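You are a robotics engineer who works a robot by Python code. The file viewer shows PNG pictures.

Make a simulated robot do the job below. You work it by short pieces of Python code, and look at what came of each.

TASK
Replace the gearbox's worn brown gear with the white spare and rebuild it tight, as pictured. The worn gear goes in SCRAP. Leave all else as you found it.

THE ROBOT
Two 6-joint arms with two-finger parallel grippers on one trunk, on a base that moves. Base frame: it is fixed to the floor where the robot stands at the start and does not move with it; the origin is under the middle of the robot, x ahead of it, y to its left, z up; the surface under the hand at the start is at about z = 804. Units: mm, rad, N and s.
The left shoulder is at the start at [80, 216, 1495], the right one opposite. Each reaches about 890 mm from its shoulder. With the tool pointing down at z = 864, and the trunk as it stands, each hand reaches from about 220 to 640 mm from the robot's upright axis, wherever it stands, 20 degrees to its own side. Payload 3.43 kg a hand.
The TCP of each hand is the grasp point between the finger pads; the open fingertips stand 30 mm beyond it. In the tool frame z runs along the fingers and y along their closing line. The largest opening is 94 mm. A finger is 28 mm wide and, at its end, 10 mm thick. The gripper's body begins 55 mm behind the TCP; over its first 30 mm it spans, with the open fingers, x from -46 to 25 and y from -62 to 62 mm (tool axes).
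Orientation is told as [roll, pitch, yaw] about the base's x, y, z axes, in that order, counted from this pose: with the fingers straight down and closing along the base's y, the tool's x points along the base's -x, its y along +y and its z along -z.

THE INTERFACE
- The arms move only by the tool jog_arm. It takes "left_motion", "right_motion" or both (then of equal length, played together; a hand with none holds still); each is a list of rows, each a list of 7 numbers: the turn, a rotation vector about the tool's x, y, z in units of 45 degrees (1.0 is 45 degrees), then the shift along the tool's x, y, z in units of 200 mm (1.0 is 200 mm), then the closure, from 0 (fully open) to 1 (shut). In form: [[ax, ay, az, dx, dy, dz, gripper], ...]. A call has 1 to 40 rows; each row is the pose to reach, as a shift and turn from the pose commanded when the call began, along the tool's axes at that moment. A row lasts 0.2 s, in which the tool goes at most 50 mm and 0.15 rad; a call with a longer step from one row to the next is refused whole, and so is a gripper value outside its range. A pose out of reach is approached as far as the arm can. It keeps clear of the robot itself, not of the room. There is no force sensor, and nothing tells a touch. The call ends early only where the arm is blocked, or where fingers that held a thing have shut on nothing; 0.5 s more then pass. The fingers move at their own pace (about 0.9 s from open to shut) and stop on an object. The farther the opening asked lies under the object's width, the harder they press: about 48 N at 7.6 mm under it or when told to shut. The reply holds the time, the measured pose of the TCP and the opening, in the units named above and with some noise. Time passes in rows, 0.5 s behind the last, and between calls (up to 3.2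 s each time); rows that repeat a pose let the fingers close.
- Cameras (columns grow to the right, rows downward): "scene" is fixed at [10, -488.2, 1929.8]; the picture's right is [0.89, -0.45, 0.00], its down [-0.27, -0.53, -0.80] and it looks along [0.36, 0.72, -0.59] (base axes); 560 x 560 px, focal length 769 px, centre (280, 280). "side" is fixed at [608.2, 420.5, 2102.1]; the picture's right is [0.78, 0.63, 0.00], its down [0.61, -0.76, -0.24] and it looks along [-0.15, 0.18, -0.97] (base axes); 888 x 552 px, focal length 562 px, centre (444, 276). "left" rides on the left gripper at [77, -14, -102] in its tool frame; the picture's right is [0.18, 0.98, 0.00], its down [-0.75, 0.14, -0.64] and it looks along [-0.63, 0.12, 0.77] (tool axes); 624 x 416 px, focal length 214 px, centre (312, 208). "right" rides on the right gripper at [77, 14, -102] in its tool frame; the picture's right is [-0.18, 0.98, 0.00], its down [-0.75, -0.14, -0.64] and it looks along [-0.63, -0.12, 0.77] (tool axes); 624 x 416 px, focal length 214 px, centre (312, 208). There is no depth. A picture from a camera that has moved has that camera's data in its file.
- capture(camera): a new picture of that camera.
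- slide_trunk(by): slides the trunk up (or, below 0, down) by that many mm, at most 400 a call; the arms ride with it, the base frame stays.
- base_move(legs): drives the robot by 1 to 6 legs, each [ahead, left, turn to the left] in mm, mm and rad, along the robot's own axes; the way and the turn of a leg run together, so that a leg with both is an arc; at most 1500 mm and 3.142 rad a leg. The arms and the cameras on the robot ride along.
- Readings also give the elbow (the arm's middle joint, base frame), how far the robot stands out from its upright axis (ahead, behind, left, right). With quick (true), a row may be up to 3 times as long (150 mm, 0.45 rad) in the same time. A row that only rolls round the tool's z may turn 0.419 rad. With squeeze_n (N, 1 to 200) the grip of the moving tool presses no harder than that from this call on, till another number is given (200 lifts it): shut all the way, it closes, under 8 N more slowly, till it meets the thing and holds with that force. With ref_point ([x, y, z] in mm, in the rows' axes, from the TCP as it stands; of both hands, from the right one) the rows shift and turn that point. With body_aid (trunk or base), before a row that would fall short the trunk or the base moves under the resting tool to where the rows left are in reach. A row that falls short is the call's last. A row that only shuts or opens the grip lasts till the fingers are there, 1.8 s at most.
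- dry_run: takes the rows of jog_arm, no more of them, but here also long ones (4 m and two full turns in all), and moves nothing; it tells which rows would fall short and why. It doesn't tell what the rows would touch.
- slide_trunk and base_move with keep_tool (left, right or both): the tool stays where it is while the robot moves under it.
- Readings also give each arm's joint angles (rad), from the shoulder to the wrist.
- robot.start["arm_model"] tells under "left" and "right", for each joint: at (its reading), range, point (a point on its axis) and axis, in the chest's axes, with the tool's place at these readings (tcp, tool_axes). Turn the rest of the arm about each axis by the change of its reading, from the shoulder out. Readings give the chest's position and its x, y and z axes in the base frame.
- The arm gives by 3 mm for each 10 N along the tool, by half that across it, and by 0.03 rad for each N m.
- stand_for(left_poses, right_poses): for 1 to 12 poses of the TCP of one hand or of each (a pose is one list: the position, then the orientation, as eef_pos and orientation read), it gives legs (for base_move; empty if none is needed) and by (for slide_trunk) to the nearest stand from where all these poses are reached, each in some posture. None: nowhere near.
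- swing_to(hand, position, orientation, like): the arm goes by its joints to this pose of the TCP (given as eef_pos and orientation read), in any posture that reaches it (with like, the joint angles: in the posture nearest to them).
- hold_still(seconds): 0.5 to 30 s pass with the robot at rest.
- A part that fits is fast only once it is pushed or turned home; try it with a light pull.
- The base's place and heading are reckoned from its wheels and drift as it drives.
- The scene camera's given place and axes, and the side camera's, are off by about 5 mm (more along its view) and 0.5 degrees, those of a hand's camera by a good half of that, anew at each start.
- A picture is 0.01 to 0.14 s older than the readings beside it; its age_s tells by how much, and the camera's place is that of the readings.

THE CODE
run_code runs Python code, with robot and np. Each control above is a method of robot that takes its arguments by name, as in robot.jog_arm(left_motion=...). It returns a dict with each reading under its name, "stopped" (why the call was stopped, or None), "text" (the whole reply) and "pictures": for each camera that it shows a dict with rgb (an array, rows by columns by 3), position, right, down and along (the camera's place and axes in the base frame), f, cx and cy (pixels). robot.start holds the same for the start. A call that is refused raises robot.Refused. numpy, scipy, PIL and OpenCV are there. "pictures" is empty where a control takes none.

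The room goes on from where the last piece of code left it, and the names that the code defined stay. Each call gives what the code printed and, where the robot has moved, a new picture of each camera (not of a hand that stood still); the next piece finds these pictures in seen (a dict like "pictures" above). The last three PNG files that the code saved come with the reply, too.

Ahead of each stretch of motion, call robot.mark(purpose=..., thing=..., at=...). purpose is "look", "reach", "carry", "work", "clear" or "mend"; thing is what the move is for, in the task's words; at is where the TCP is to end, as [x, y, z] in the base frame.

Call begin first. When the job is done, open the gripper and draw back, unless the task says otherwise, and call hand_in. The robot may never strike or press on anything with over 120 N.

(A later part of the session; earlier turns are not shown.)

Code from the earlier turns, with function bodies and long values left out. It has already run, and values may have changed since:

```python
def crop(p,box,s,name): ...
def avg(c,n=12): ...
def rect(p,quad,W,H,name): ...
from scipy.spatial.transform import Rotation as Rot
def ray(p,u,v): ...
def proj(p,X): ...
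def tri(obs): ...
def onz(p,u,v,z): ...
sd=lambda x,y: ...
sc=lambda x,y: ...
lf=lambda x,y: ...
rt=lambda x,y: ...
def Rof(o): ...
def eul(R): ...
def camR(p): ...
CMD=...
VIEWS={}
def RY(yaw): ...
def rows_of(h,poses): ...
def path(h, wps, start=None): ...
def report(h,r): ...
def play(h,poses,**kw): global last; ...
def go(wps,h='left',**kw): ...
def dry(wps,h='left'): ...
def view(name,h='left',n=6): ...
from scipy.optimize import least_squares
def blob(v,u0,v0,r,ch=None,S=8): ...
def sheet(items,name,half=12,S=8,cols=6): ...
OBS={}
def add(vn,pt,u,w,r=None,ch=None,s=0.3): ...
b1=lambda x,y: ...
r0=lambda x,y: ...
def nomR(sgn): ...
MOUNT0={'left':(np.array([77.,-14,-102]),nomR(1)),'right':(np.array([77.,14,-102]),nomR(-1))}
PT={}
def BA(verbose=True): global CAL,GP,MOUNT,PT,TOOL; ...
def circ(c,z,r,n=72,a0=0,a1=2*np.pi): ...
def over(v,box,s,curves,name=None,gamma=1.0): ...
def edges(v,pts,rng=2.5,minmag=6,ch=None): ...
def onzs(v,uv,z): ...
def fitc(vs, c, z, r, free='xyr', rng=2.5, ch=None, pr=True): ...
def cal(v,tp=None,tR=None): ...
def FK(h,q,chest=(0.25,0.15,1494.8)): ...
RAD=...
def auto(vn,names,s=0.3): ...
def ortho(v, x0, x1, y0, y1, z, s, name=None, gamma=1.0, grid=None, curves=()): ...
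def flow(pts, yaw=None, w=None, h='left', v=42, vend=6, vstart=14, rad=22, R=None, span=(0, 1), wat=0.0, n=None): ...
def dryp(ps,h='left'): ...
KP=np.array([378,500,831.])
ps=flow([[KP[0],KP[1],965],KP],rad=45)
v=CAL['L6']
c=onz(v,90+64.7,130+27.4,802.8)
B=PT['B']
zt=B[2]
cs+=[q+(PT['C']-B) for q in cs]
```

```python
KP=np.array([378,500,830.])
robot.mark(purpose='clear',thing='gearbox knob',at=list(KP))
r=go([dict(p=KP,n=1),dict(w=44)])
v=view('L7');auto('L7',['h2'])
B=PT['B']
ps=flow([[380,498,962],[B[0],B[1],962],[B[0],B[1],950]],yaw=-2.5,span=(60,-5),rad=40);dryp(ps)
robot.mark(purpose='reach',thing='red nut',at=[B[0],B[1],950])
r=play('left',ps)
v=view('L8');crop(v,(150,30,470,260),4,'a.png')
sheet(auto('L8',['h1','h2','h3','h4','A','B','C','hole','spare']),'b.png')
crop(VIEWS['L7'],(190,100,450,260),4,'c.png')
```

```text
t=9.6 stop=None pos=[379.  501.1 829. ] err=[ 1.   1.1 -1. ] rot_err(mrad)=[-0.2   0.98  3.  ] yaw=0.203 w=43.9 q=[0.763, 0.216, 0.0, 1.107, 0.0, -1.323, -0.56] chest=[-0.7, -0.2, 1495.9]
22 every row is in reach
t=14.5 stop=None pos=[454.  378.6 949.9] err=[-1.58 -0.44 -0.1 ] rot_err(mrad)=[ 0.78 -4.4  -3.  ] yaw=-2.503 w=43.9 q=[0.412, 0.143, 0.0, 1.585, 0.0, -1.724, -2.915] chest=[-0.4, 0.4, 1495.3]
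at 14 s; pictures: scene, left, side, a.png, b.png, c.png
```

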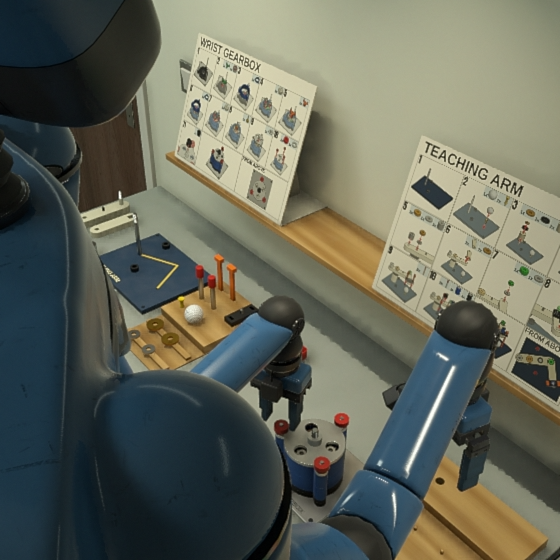

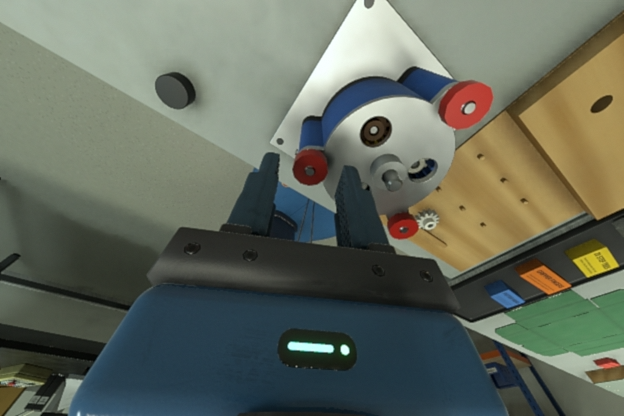

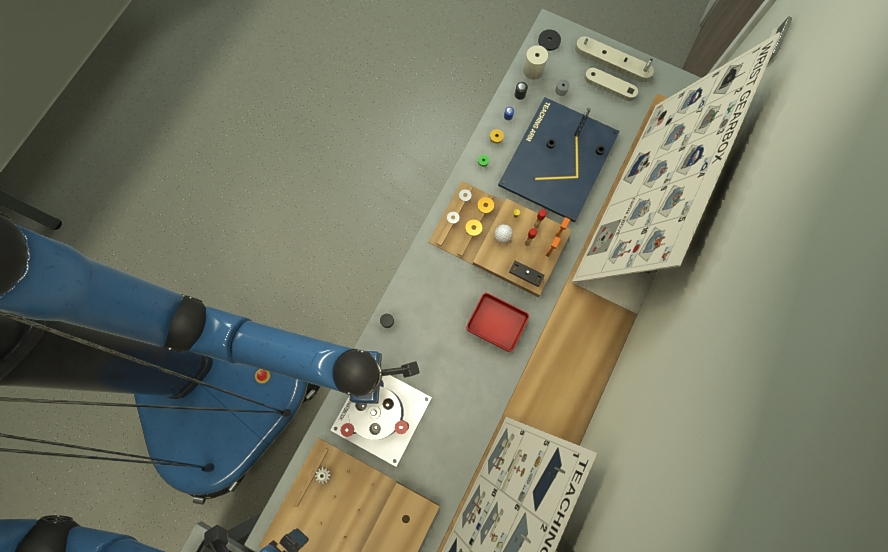

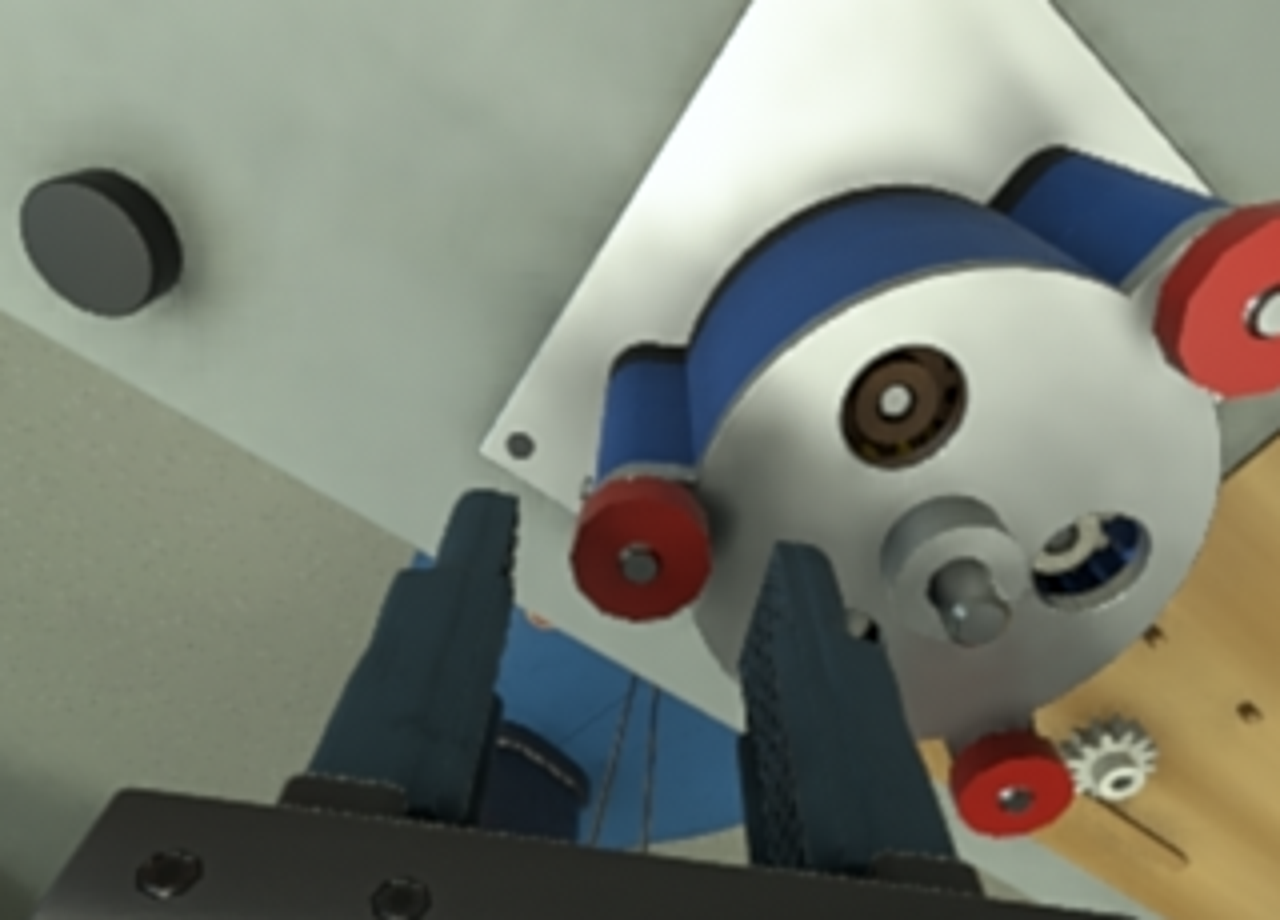

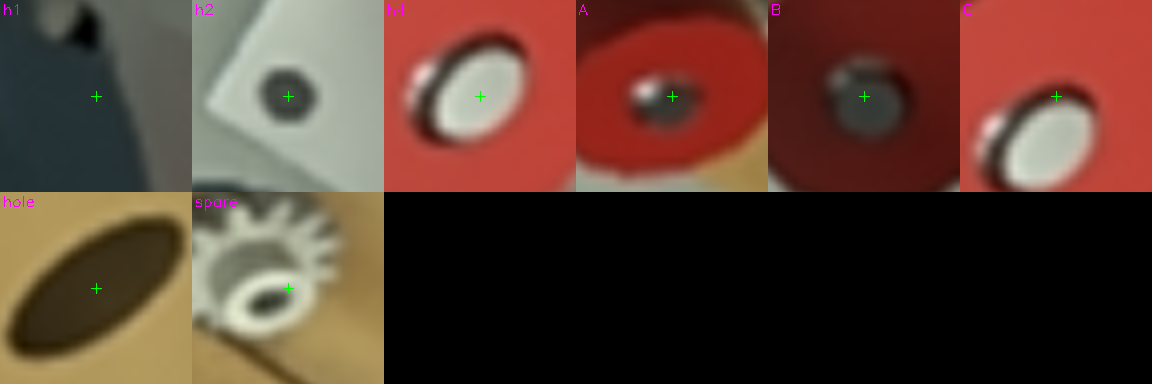

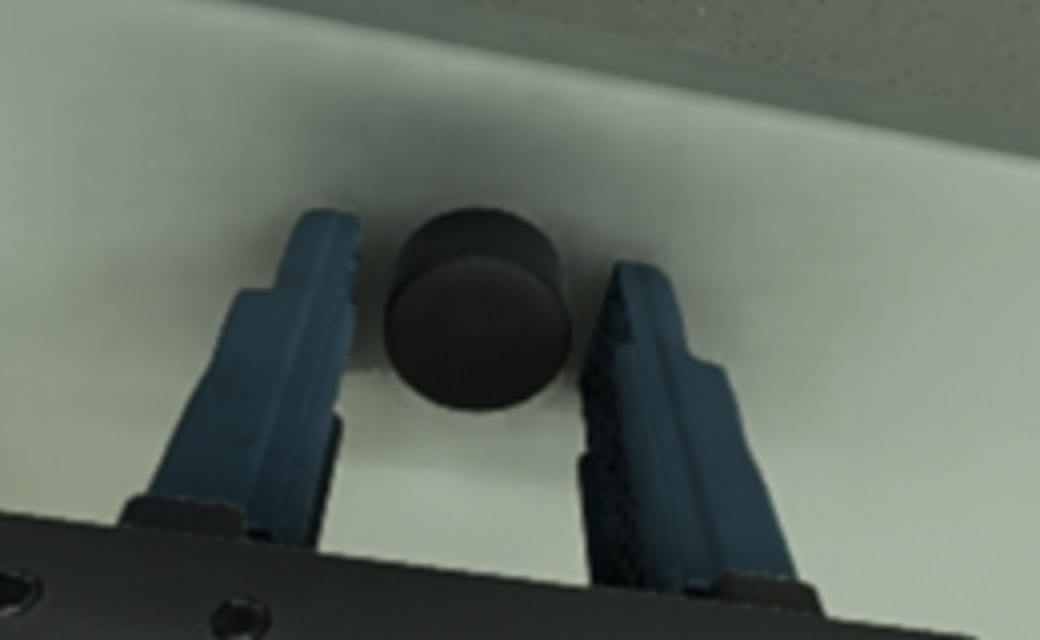

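```python
del OBS[('L8','h1')];OBS[('L8','C')]=OBS.pop(('L8','h4'))
def nudge(vn,k,dx,dy,r=None,ch=None,s=0.4):
    u=OBS[(vn,k)][0]+np.array([dx,dy])/8;add(vn,k,*u,r,ch,s)
nudge('L8','A',-7,9,s=0.5);nudge('L8','B',4,11);nudge('L8','spare',-20,13,2.0)
add('L8','pin3',150+895/4,30+401/4,3.3);add('L5','pin3',270+61.6,120+38,2.6);add('side0','pin3',*sd(637,323)[1:],1.6)
add('L8','h3',369,1.5,s=1.0)
CO={'left':np.array([78.6,-14.7,-101.3]),'right':np.array([77.5,14.6,-101.0])}
def fuse(V):
    if 'tp_raw' in V or V['cam'] not in CO: return
    V['tp_raw'],V['tR_raw']=V['tp'],V['tR']
    R2=Rot.from_matrix(camR(V)@MOUNT0[V['cam']][1].T)
    V['tR']=Rot.concatenate([Rot.from_matrix(V['tR']),R2]).mean().as_matrix()
    V['tp']=(V['tp']+V['position']-V['tR']@CO[V['cam']])/2
for V in VIEWS.values(): fuse(V)
_view=view
def view(*a,**k):
    v=_view(*a,**k);fuse(v);return v
BA()
for n in TOOL:
    V=VIEWS[n];tp,tR=TOOL[n];print(n,tR.T@(V['position']-tp),'raw',tp-V['tp_raw'],'cmd',tp-V['cmd']['p'],1000*Rot.from_matrix(tR@V['cmd']['R'].T).as_rotvec(),'fk',tp-FK(V['cam'],V['q'])[0])
sheet([(b,VIEWS[a],o[0]) for (a,b),o in OBS.items() if a=='L8' or b=='pin3'],'b.png')
```

```text
cost 32.4063642920248 dof 183
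left [ 6.61  1.75 -2.61  1.18 -6.59 -5.36] +- [0.42 0.31 1.33 1.5  1.42 1.22]
right [ 0.71 -0.08  0.3  -1.37 -0.12 -1.5 ] +- [1.45 1.63 1.55 3.3  3.32 2.89]
side [-0.99  1.4   2.82 -0.1   0.61 -2.64] +- [4.19 3.91 3.14 3.14 3.33 2.21]
scene [ 3.    4.55 -0.93 10.59  0.63 -3.63] +- [6.47 6.43 5.85 4.95 4.72 4.04]
L1 [ 0.81 -0.55  0.19  0.11  0.66  0.03]
L2 [-0.05 -0.17 -0.14 -0.01  0.02 -0.52]
L3 [-0.2  -0.17  0.01  0.06  0.18  0.34]
L4 [-0.27  0.12 -0.2  -0.27 -0.13  0.41]
L5 [ 0.18  0.31 -0.34  0.2  -0.6  -0.29]
L6 [-0.03 -0.03 -0.01  0.    0.01 -0.02]
L7 [ 0.03 -0.35  0.24 -0.21 -0.05 -0.05]
L8 [-0.17  0.52  0.16  0.31  0.23 -0.01]
left0 [-0.06  0.3   0.07 -0.05 -0.15 -0.03]
right0 [-0.02 -0.   -0.01 -0.05 -0.06  0.04]
A [476.03 269.58 909.93] +- [0.33 0.32 1.38]
B [453.41 378.35 909.95] +- [0.28 0.28 1.38]
C [558.99 343.44 909.98] +- [0.36 0.35 1.38]
blk1 [621.29 243.61 821.65] +- [0.97 0.78 1.55]
blk2 [672.29  -0.16 821.66] +- [1.22 1.22 1.55]
blk3 [775.58  19.85 821.65] +- [1.57 1.3  1.55]
h1 [442.95 242.58 803.46] +- [0.36 0.33 1.42]
h2 [412.29 389.67 803.46] +- [0.29 0.26 1.41]
h3 [559.53 420.13 803.46] +- [0.53 0.5  1.42]
h4 [590.2  273.27 803.47] +- [0.49 0.44 1.42]
hole [685.04 200.84 821.65] +- [0.72 0.59 1.54]
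knob [496.5  330.79 922.9 ] +- [0.58 0.49 1.77]
p1 [524.59 192.99 805.12] +- [0.61 0.6  1.6 ]
p2 [536.93 134.53 805.13] +- [0.68 0.71 1.6 ]
p3 [549.14  75.62 805.12] +- [0.75 0.84 1.6 ]
p4 [583.7  205.41 805.12] +- [0.72 0.64 1.6 ]
p5 [595.95 146.51 805.13] +- [0.78 0.74 1.6 ]
p6 [608.4   87.79 805.13] +- [0.85 0.85 1.6 ]
pin1 [466.74 324.3  879.31] +- [0.49 0.31 2.09]
pin3 [505.99 358.92 879.49] +- [0.32 0.33 1.49]
rail1 [460.31 200.1  808.35] +- [0.71 0.91 2.17]
rail2 [488.23  68.82 808.35] +- [0.9  1.17 2.17]
spare [488.29 152.63 822.82] +- [0.47 0.57 1.56]
{'s1': array([ 24.51,  39.94, -61.32]), 's2': array([ 24.48,  21.94, -61.3 ]), 'ft': array([15.75,  0.67, 30.17])}
L1 [  79.39  -14.22 -100.58] raw [ 0.82 -0.81 -0.31] cmd [-0.78 -2.01  0.39] [ 0.93 -0.56  3.94] fk [ 0.64 -0.16  0.13]
L2 [  78.64  -14.44 -101.77] raw [-0.21 -0.06  0.19] cmd [ 0.29 -0.06  0.39] [-1.92 -1.49  2.17] fk [0.5  1.11 0.2 ]
L3 [  78.52  -14.47 -101.62] raw [-0.35 -0.13  0.35] cmd [ 1.15 -0.03  0.85] [-2.13 -3.11  1.35] fk [0.38 0.2  0.67]
L4 [  77.84  -14.9  -101.35] raw [ 0.23  0.19 -0.34] cmd [ 0.03  0.19 -0.54] [-0.26 -1.64  2.09] fk [-0.33  0.12 -0.55]
L5 [  78.89  -14.76 -101.88] raw [ 0.01  0.49 -0.15] cmd [ 0.51  0.59 -0.25] [-0.37 -1.89  2.5 ] fk [-0.63  0.31 -0.52]
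L6 [  78.73  -14.77 -101.51] raw [-0.17 -0.14  0.2 ] cmd [ 0.33  0.26 -0.8 ] [-0.94 -0.56  1.88] fk [ 0.58 -0.08 -0.4 ]
L7 [  79.25  -14.06 -101.67] raw [-0.71 -0.18  0.85] cmd [ 0.29  0.92 -0.15] [0.03 1.1  2.45] fk [-0.05  0.01 -0.49]
L8 [  77.55  -14.31 -100.5 ] raw [-0.93  0.08 -0.48] cmd [-2.51 -0.36 -0.58] [ 1.15 -3.87 -2.69] fk [-1.42 -0.62 -0.44]
left0 [  78.49  -15.25 -101.15] raw [-0.02  0.05 -0.01] cmd [ 0.08 -0.15 -0.11] [-0.65  1.92  0.81] fk [-0.58 -0.27 -0.62]
right0 [  77.45   14.57 -100.99] raw [ 0.01 -0.03 -0.03] cmd [ 0.31 -0.13 -0.23] [ 2.02  0.21 -0.91] fk [ 0.88 -0.48 -0.16]
at 14 s; pictures: b.png
```

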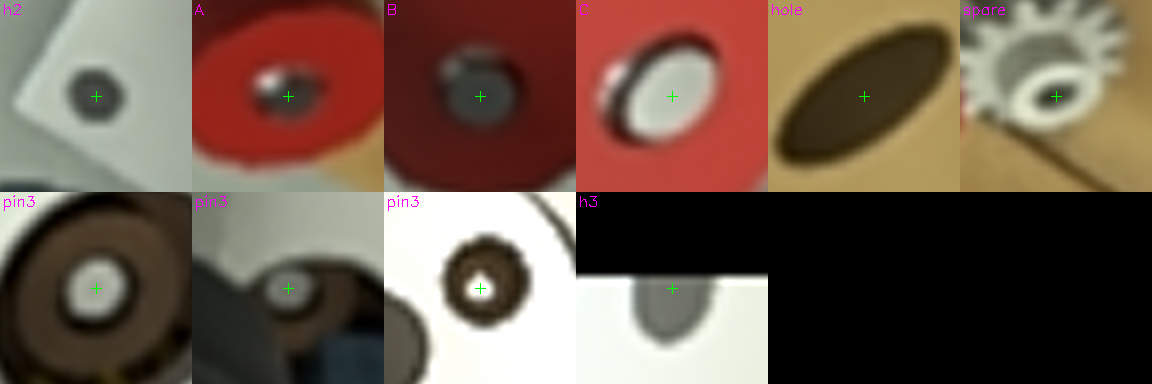

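```python
def pnp(vn,pr=True):
    V=VIEWS[vn];ob=[(PT[b],o) for (a,b),o in OBS.items() if a==vn and b in PT];nm=[b for (a,b) in OBS if a==vn and b in PT]
    def mk(x): return V['tp']+x[:3],Rot.from_rotvec(x[3:]/1000).as_matrix()@V['tR']
    def f(x):
        c=cal(V,*mk(x))
        return np.concatenate([(proj(c,X)-o[0])/o[1] for X,o in ob]+[x/np.array([.4,.4,.4,.9,.9,.9])])
    s=least_squares(f,np.zeros(6),loss='cauchy',f_scale=2.)
    TOOL[vn]=mk(s.x);CAL[vn]=cal(V,*TOOL[vn])
    bad=[k for k,(X,o) in zip(nm,ob) if np.abs(proj(CAL[vn],X)-o[0]).max()>1.0]
    for k in bad: del OBS[(vn,k)]
    if pr: print(vn,'tool',TOOL[vn][0],'minus cmd',TOOL[vn][0]-V['cmd']['p'],'rot',1000*Rot.from_matrix(TOOL[vn][1]@V['cmd']['R'].T).as_rotvec(),'used',[k for k in nm if k not in bad],'bad',bad)
    return CAL[vn]
G0=np.mean([PT[k] for k in 'ABC'],0)[:2]
def visible(v,X,top=892):
    uv=proj(v,X)
    if not(9<uv[0]<615 and 9<uv[1]<407) or (X-v['position'])@v['along']<0: return False
    Q=X+np.outer(np.linspace(0.02,1,150),v['position']-X)
    T=(Q-v['tp'])@v['tR'];hw=v['w']/2
    if ((np.abs(T[:,0])<19)&(np.abs(T[:,1])>hw-2.5)&(np.abs(T[:,1])<hw+19)&(T[:,2]<33)&(T[:,2]>-60)).any(): return False
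    if ((T[:,0]<28)&(T[:,0]>-48)&(np.abs(T[:,1])<60)&(T[:,2]<-52)).any(): return False
    if X[2]<850:
        if ((np.linalg.norm(Q[:,:2]-G0,axis=1)<60)&(Q[:,2]<top)).any(): return False
        for k in 'ABC':
            if ((np.linalg.norm(Q[:,:2]-PT[k][:2],axis=1)<17)&(Q[:,2]<912)).any(): return False
    return True
RAD['pin3']=(3,None)
FEAT=['h1','h2','h3','h4','A','B','C','hole','spare']
def look(vn,skip=(),extra=()):
    v=view(vn);c=cal(v)
    names=[k for k in FEAT+list(extra) if k not in skip and visible(c,PT[k])]
    auto(vn,names)
    for k in names:
        if (vn,k) in OBS and np.allclose(OBS[(vn,k)][0],proj(c,PT[k])): del OBS[(vn,k)]
    return pnp(vn)
B=PT['B']
robot.mark(purpose='reach',thing='red nut',at=[B[0],B[1],926.5])
r=play('left',flow([[B[0],B[1],926.5]],w=40))
v=look('L9',extra=['pin3'])
def nutc(k,dz=0):
    B=PT[k];zt=B[2]+dz
    return [circ(B,zt-2.5,13.7),circ(B,zt-12.5,13.7),circ(B,B[2],3.2,20)]
_=over(v,(230,110,390,240),7,nutc('B'),'a.png',0.7)
```

```text
t=15.4 stop=None pos=[453.4 379.9 927. ] err=[-0.01  1.55  0.5 ] rot_err(mrad)=[ 0.39 -2.2  -3.  ] yaw=-2.503 w=39.8 q=[0.412, 0.141, 0.0, 1.52, 0.0, -1.66, -2.915] chest=[-0.3, 0.2, 1495.3]
L9 tool [451.6  378.14 928.43] minus cmd [-1.81 -0.22  1.93] rot [ 0.61 -1.29 -2.99] used ['B', 'C', 'spare', 'pin3'] bad ['A']
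at 15 s; pictures: scene, left, side, a.png
```

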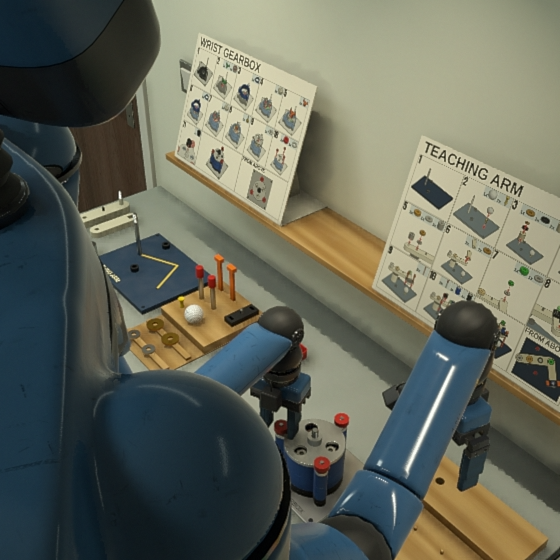

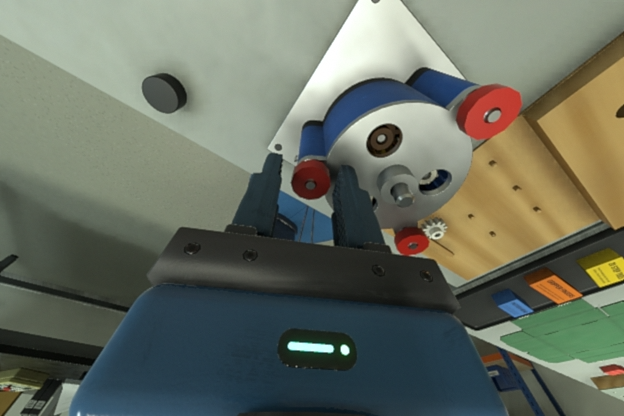

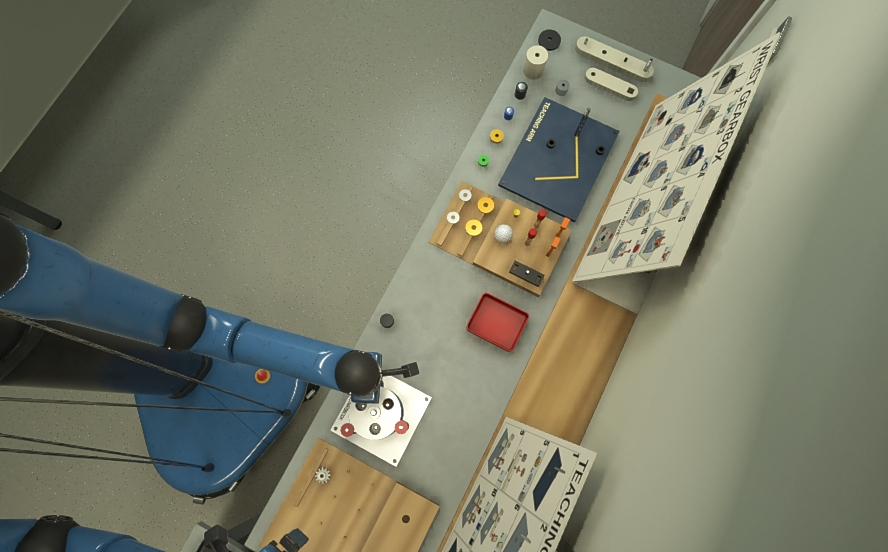

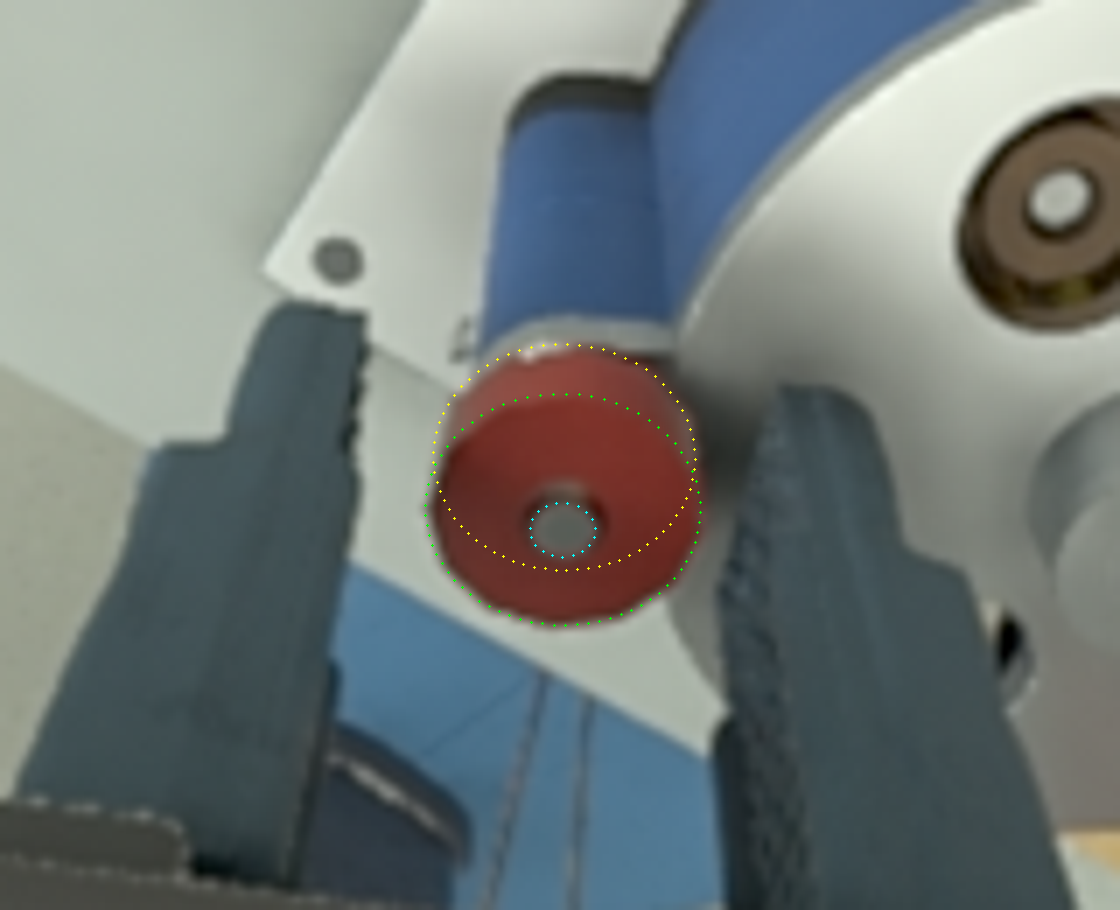

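```python
V=VIEWS['L9'];print(V['tp_raw'],V['position']-V['tR']@CO['left'],FK('left',V['q'])[0],V['age_s'],V['sd'])
v=look('L9b',extra=['pin3']);V=VIEWS['L9b'];print(V['position']-V['tR']@CO['left'],V['age_s'],V['sd'])
print(seen['left']['position']-V['tR']@CO['left'])
auto('L9b',['h2']);auto('L9',['h2']);pnp('L9b');pnp('L9')
for k in ['B','C','h2','spare','pin3']:
    if ('L9b',k) in OBS: print(k,OBS[('L9',k)][0],OBS[('L9b',k)][0],proj(CAL['L9b'],PT[k])-OBS[('L9b',k)][0])
```

```text
[453.4 379.9 927. ] [451.99 377.62 927.58] [453.44 378.84 928.28] 0.122 3.8089886
L9b tool [451.6  378.13 928.43] minus cmd [-1.8  -0.22  1.93] rot [ 0.61 -1.29 -2.99] used ['B', 'C', 'spare', 'pin3'] bad ['A']
[451.99 377.62 927.58] 0.122 4.5720596
[451.99 377.62 927.58]
L9b tool [451.58 378.15 928.34] minus cmd [-1.82 -0.21  1.84] rot [ 0.69 -1.33 -3.08] used ['B', 'C', 'spare', 'pin3', 'h2'] bad []
L9 tool [451.58 378.15 928.34] minus cmd [-1.82 -0.21  1.84] rot [ 0.69 -1.33 -3.08] used ['B', 'C', 'spare', 'pin3', 'h2'] bad []
B [310.49 185.69] [310.49 185.69] [-0.08  0.17]
C [494.43 116.51] [494.43 116.51] [0.02 0.03]
h2 [278.41 147.32] [278.41 147.32] [-0.08  0.03]
spare [437.63 235.25] [437.64 235.25] [ 0.02 -0.01]
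pin3 [381.4  138.25] [381.4  138.25] [0.07 0.15]
at 15 s; pictures: none, as the robot has not moved
```

```python
def roll(d,step=0.41,first=(),lastr=(),h='left',start=None,w=None,dz=0):
    c=start or CMD[h];sg=np.sign(d);rest=abs(d)-sum(first)-sum(lastr);n=int(np.ceil(rest/step-1e-9))
    a=sg*np.cumsum(list(first)+[rest/max(n,1)]*n+list(lastr))
    return [(c['p']+[0,0,dz*x/d],Rot.from_rotvec([0,0,x]).as_matrix()@c['R'],c['w'] if w is None else w) for x in a]
def st(ps): return dict(p=ps[-1][0],R=ps[-1][1],w=ps[-1][2])
robot.mark(purpose='work',thing='red nut',at=[B[0],B[1],927])
r=go([dict(p=[B[0]+0.9,B[1],925.7],w=0,n=1),dict(w=0,n=3)],squeeze_n=200)
v=look('L10',extra=['pin3'])
r=play('left',roll(2.7,first=(0.1,0.2)))
v=look('L11',extra=['pin1'])
_=over(v,(230,110,390,240),7,nutc('B'),'a.png',0.7)
_=over(CAL['L10'],(230,110,390,240),7,nutc('B'),'b.png',0.7)
```

```text
t=16.3 stop=None pos=[454.4 378.  926.9] err=[ 0.09 -0.35  1.2 ] rot_err(mrad)=[ 0.39 -2.2  -3.  ] yaw=-2.503 w=26.5 q=[0.41, 0.143, 0.0, 1.515, 0.0, -1.656, -2.913] chest=[-0.4, 0.1, 1495.3]
L10 tool [452.68 377.48 927.17] minus cmd [-1.63 -0.87  1.47] rot [ 0.44 -1.74 -3.55] used ['B', 'C', 'spare', 'pin3'] bad []
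t=18.4 stop=None pos=[455.8 378.9 927.9] err=[1.49 0.55 2.2 ] rot_err(mrad)=[ 0.98  0.2  -0.  ] yaw=0.2 w=26.5 q=[0.41, 0.145, 0.0, 1.513, 0.0, -1.656, -0.211] chest=[0.1, -0.6, 1495.4]
L11 tool [454.38 378.55 927.85] minus cmd [0.08 0.2  2.15] rot [ 0.14  0.34 -7.47] used ['h1', 'h2', 'h3', 'A', 'B', 'spare', 'pin1'] bad []
at 18 s; pictures: scene, left, side, a.png, b.png
```

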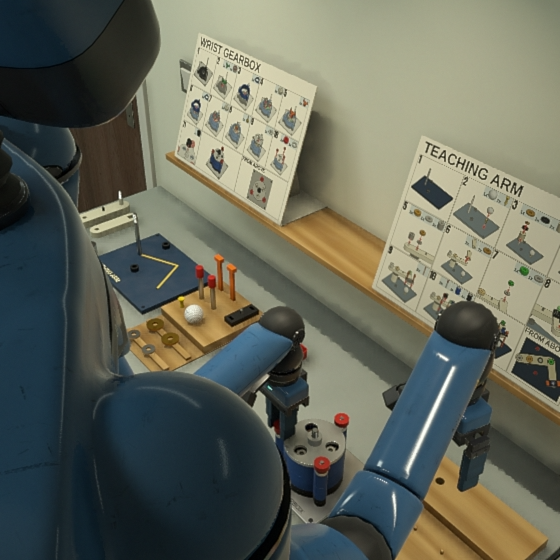

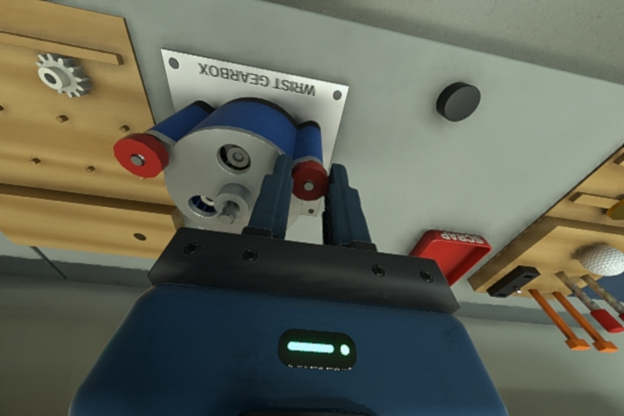

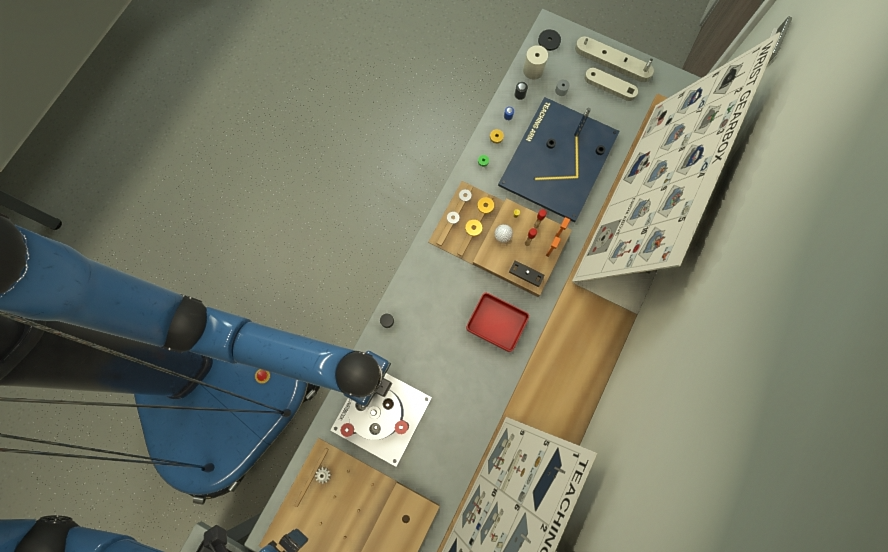

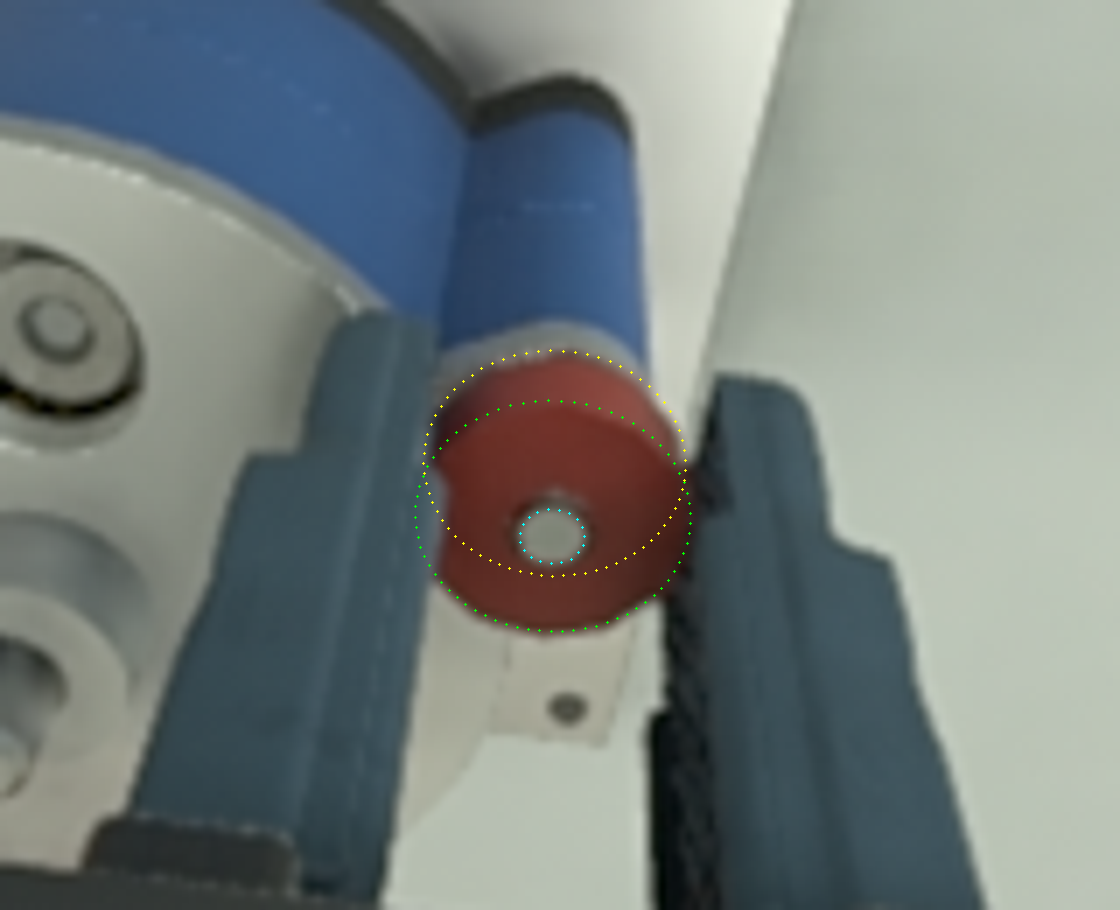

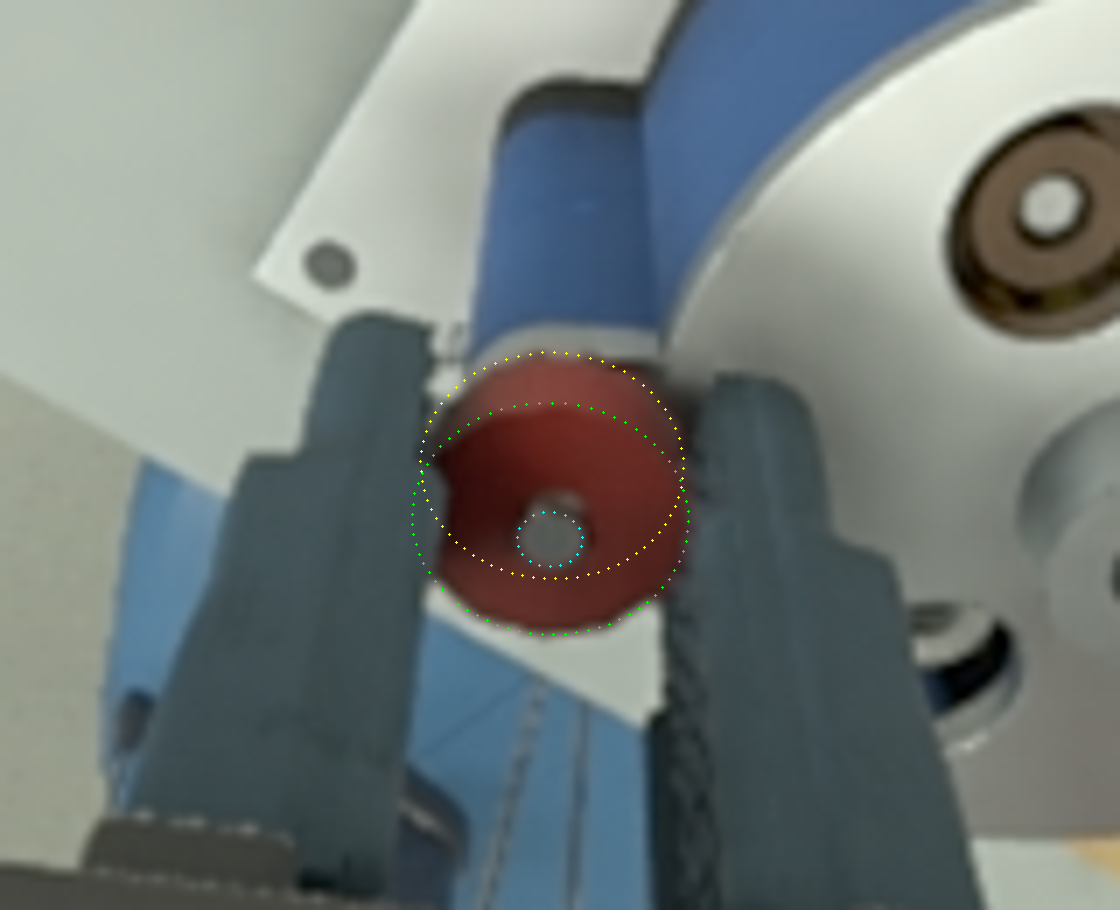

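```python
ps=roll(0.14,dz=4.3);ps+=roll(3.0,start=st(ps))
r=play('left',ps)
v=look('L12')
_=over(v,(230,110,390,240),7,nutc('B'),'a.png',0.7)
```

```text
t=20.7 stop=None pos=[453.2 379.  928.2] err=[-1.11  0.65 -1.8 ] rot_err(mrad)=[-3.34  1.36  6.19] yaw=-2.937 w=26.5 q=[0.41, 0.141, 0.0, 1.52, 0.002, -1.663, 2.936] chest=[1.2, 0.6, 1495.1]
L12 tool [452.07 377.75 929.29] minus cmd [-2.24 -0.61 -0.71] rot [-2.66  0.64  5.02] used ['A', 'C'] bad ['B', 'spare']
at 21 s; pictures: scene, left, side, a.png
```

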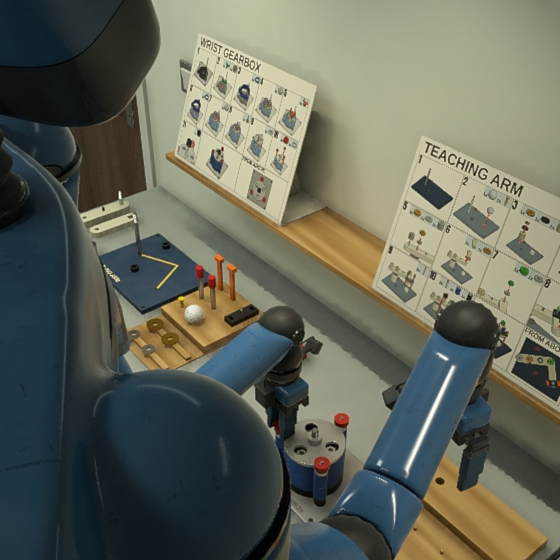

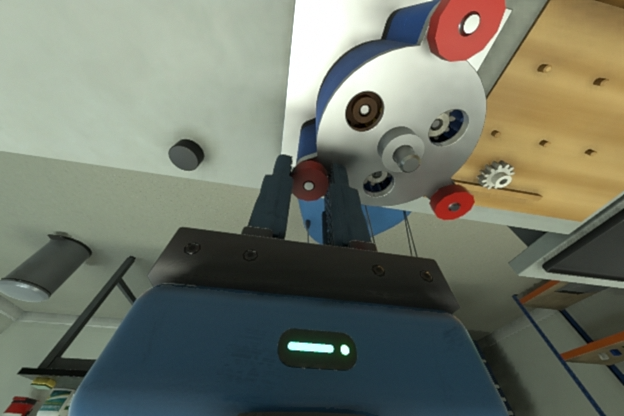

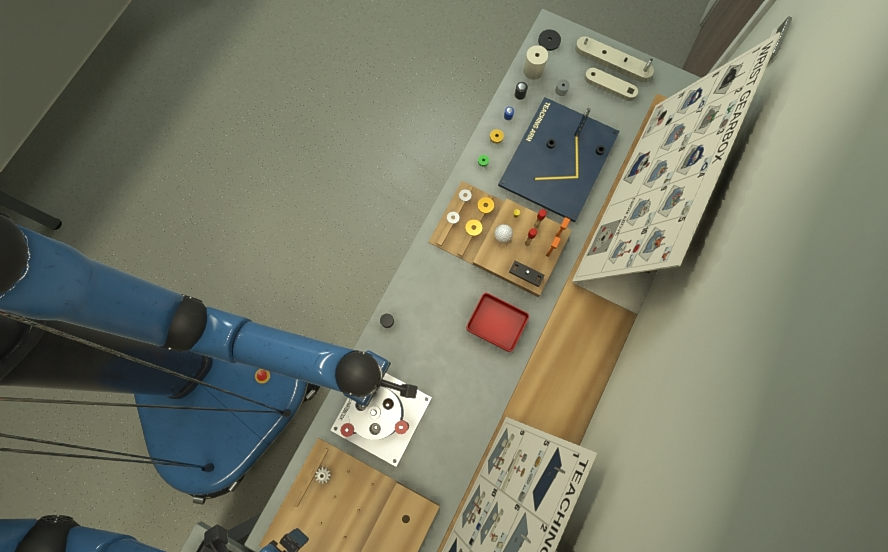

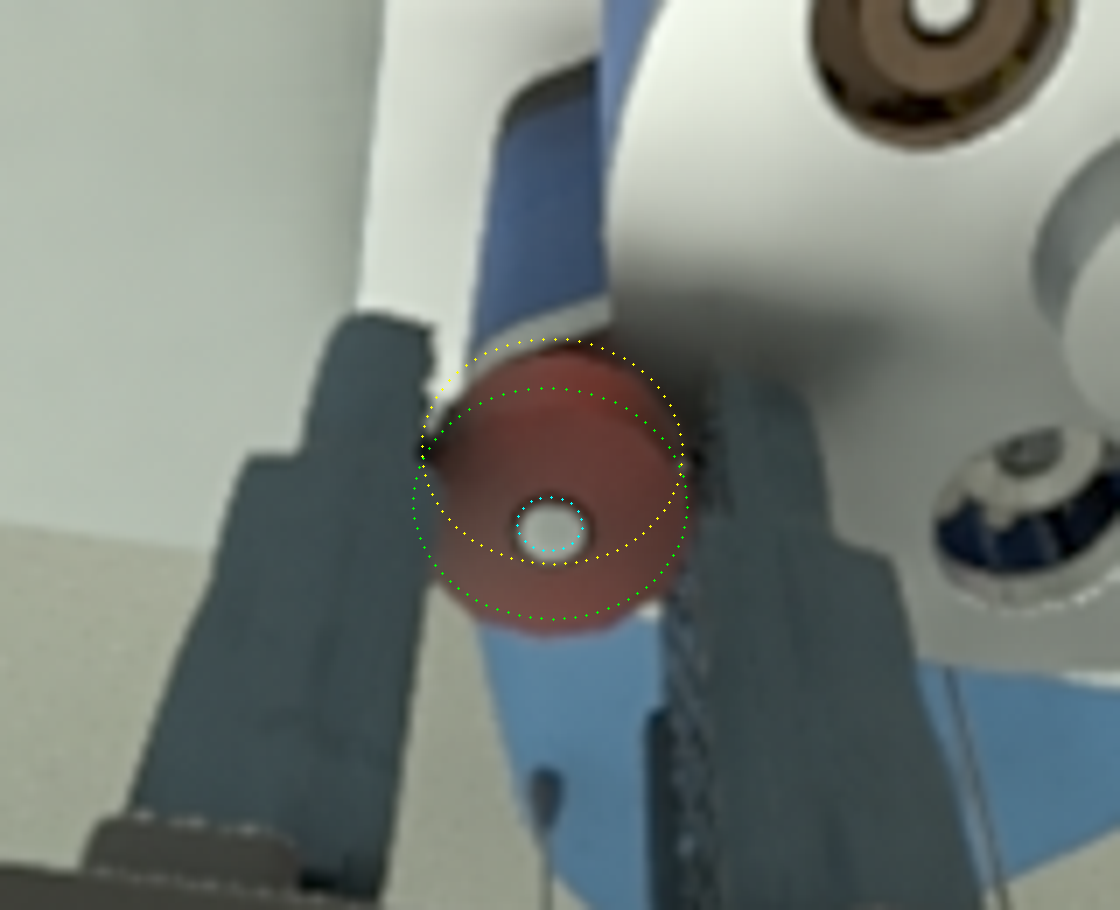

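```python
def grip(w,start=None,n=1):
    c=start or CMD['left'];return [(c['p'],c['R'],w)]*n
def unwind(dz,d=-5.84):
    ps=grip(36);s=np.sign(d)
    ps+=roll(0.14*s,dz=dz,start=st(ps));ps+=roll(d-0.14*s,start=st(ps));ps+=grip(0,st(ps));return ps
def stroke(dz,d=5.84):
    s=np.sign(d);ps=roll(0.14*s,dz=dz);return ps+roll(d-0.14*s,start=st(ps))
r=play('left',unwind(-3.5))
v=look('L13',extra=['pin3'])
r=play('left',stroke(5.5))
v=look('L14',extra=['pin3'],skip=['A','spare'])
_=over(v,(230,110,390,240),7,nutc('B'),'a.png',0.7)
```

```text
t=25.4 stop=None pos=[453.6 379.  925.3] err=[-0.71  0.65 -1.2 ] rot_err(mrad)=[-2.    1.01 -5.  ] yaw=-2.505 w=26.1 q=[0.41, 0.145, 0.0, 1.51, 0.0, -1.656, -2.915] chest=[0.1, 0.5, 1495.4]
L13 tool [453.51 377.96 926.34] minus cmd [-0.8  -0.39 -0.16] rot [-0.71  0.59 -4.2 ] used ['B', 'C', 'spare', 'pin3'] bad []
t=28.8 stop=None pos=[454.7 379.5 927.5] err=[ 0.39  1.15 -4.5 ] rot_err(mrad)=[-1.76 -1.38  1.18] yaw=-2.942 w=26.0 q=[0.412, 0.141, 0.0, 1.52, 0.005, -1.66, 2.93] chest=[1.3, 0.1, 1495.2]
L14 tool [452.85 377.06 927.86] minus cmd [-1.46 -1.29 -4.14] rot [-2.55 -3.09  2.19] used ['pin3'] bad ['B', 'C']
at 29 s; pictures: scene, side, a.png
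```

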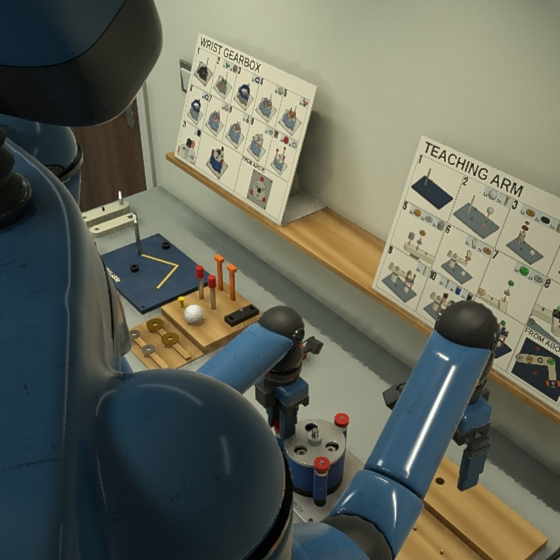

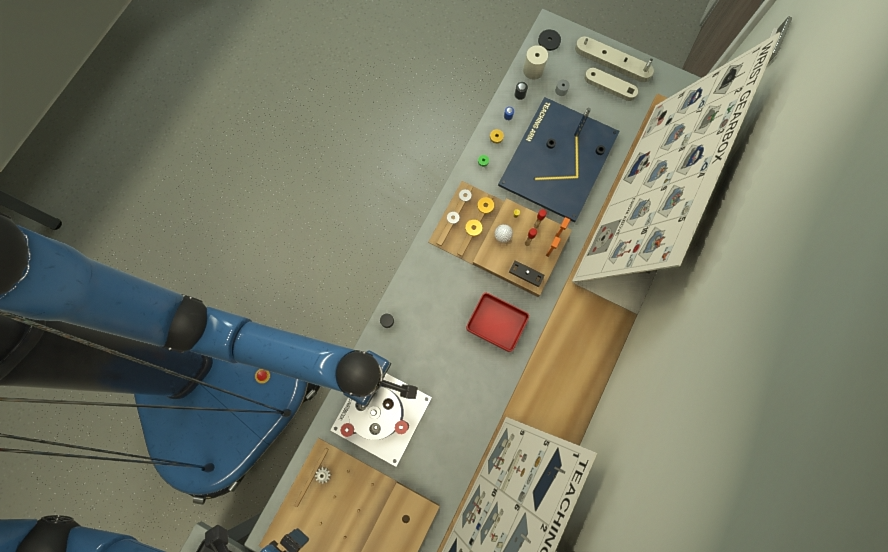

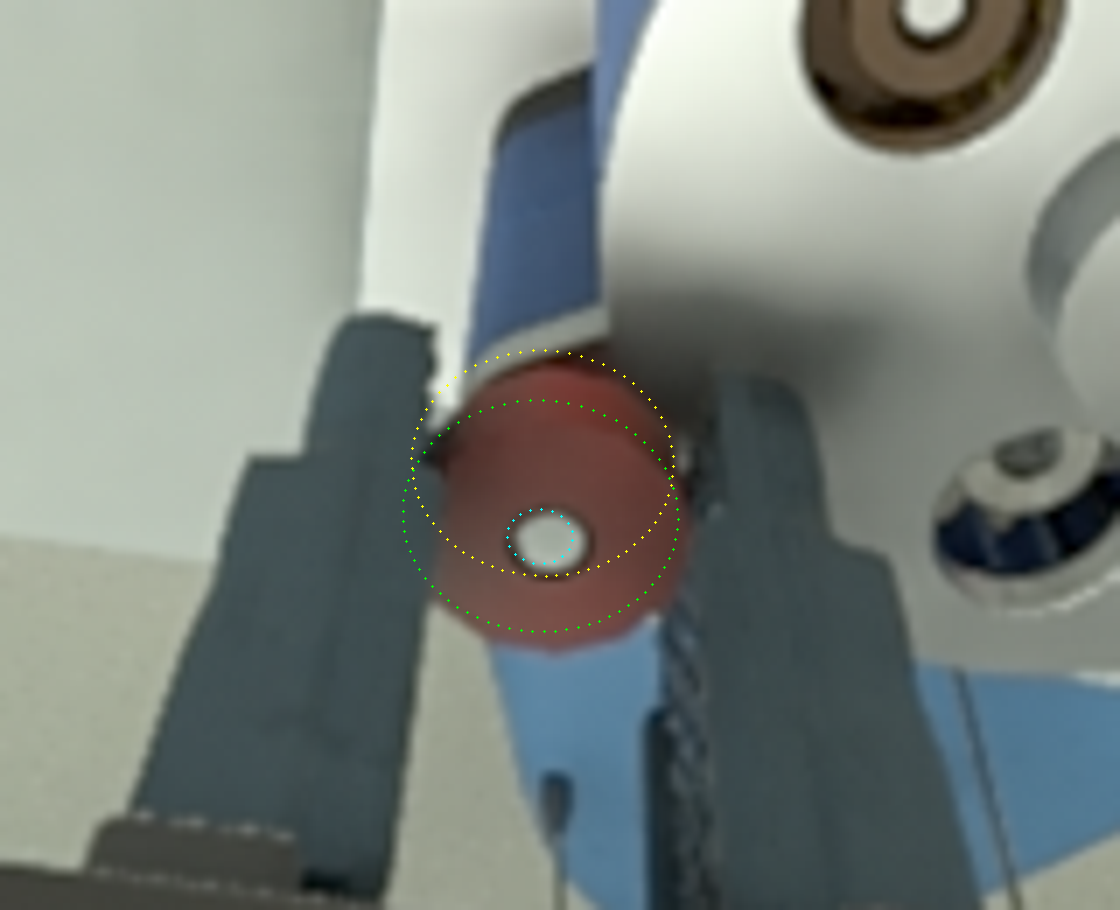

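```python
r=play('left',unwind(-4))
v=look('L15',extra=['pin3'])
r=play('left',stroke(5.5))
v=look('L16',extra=['pin3'],skip=['A','spare'])
_=over(v,(230,110,390,240),7,nutc('B'),'a.png',0.7)
it=[]
for n in ['L12','L14']:
    it+=auto(n,['A','B','C','pin3','spare'])
sheet(it,'b.png',cols=5)
```

```text
t=33.6 stop=None pos=[454.8 377.3 927.6] err=[ 0.49 -1.05 -0.4 ] rot_err(mrad)=[-4. -3.  5.] yaw=-2.495 w=26.0 q=[0.412, 0.143, 0.0, 1.518, 0.005, -1.66, -2.908] chest=[-0.2, 0.2, 1494.1]
L15 tool [452.93 377.58 928.3 ] minus cmd [-1.38 -0.77  0.3 ] rot [-3.88 -2.99  4.42] used ['B', 'C', 'spare', 'pin3'] bad ['A']
t=37.0 stop=None pos=[455.1 378.6 929.7] err=[ 0.79  0.25 -3.8 ] rot_err(mrad)=[-5.7   2.93  3.2 ] yaw=-2.94 w=25.9 q=[0.41, 0.143, 0.0, 1.524, 0.002, -1.67, 2.934] chest=[0.9, 2.6, 1495.2]
L16 tool [452.7  377.35 930.24] minus cmd [-1.6  -1.   -3.26] rot [-4.61  1.75  2.64] used ['pin3'] bad ['B', 'C']
at 37 s; pictures: scene, side, a.png, b.png
```

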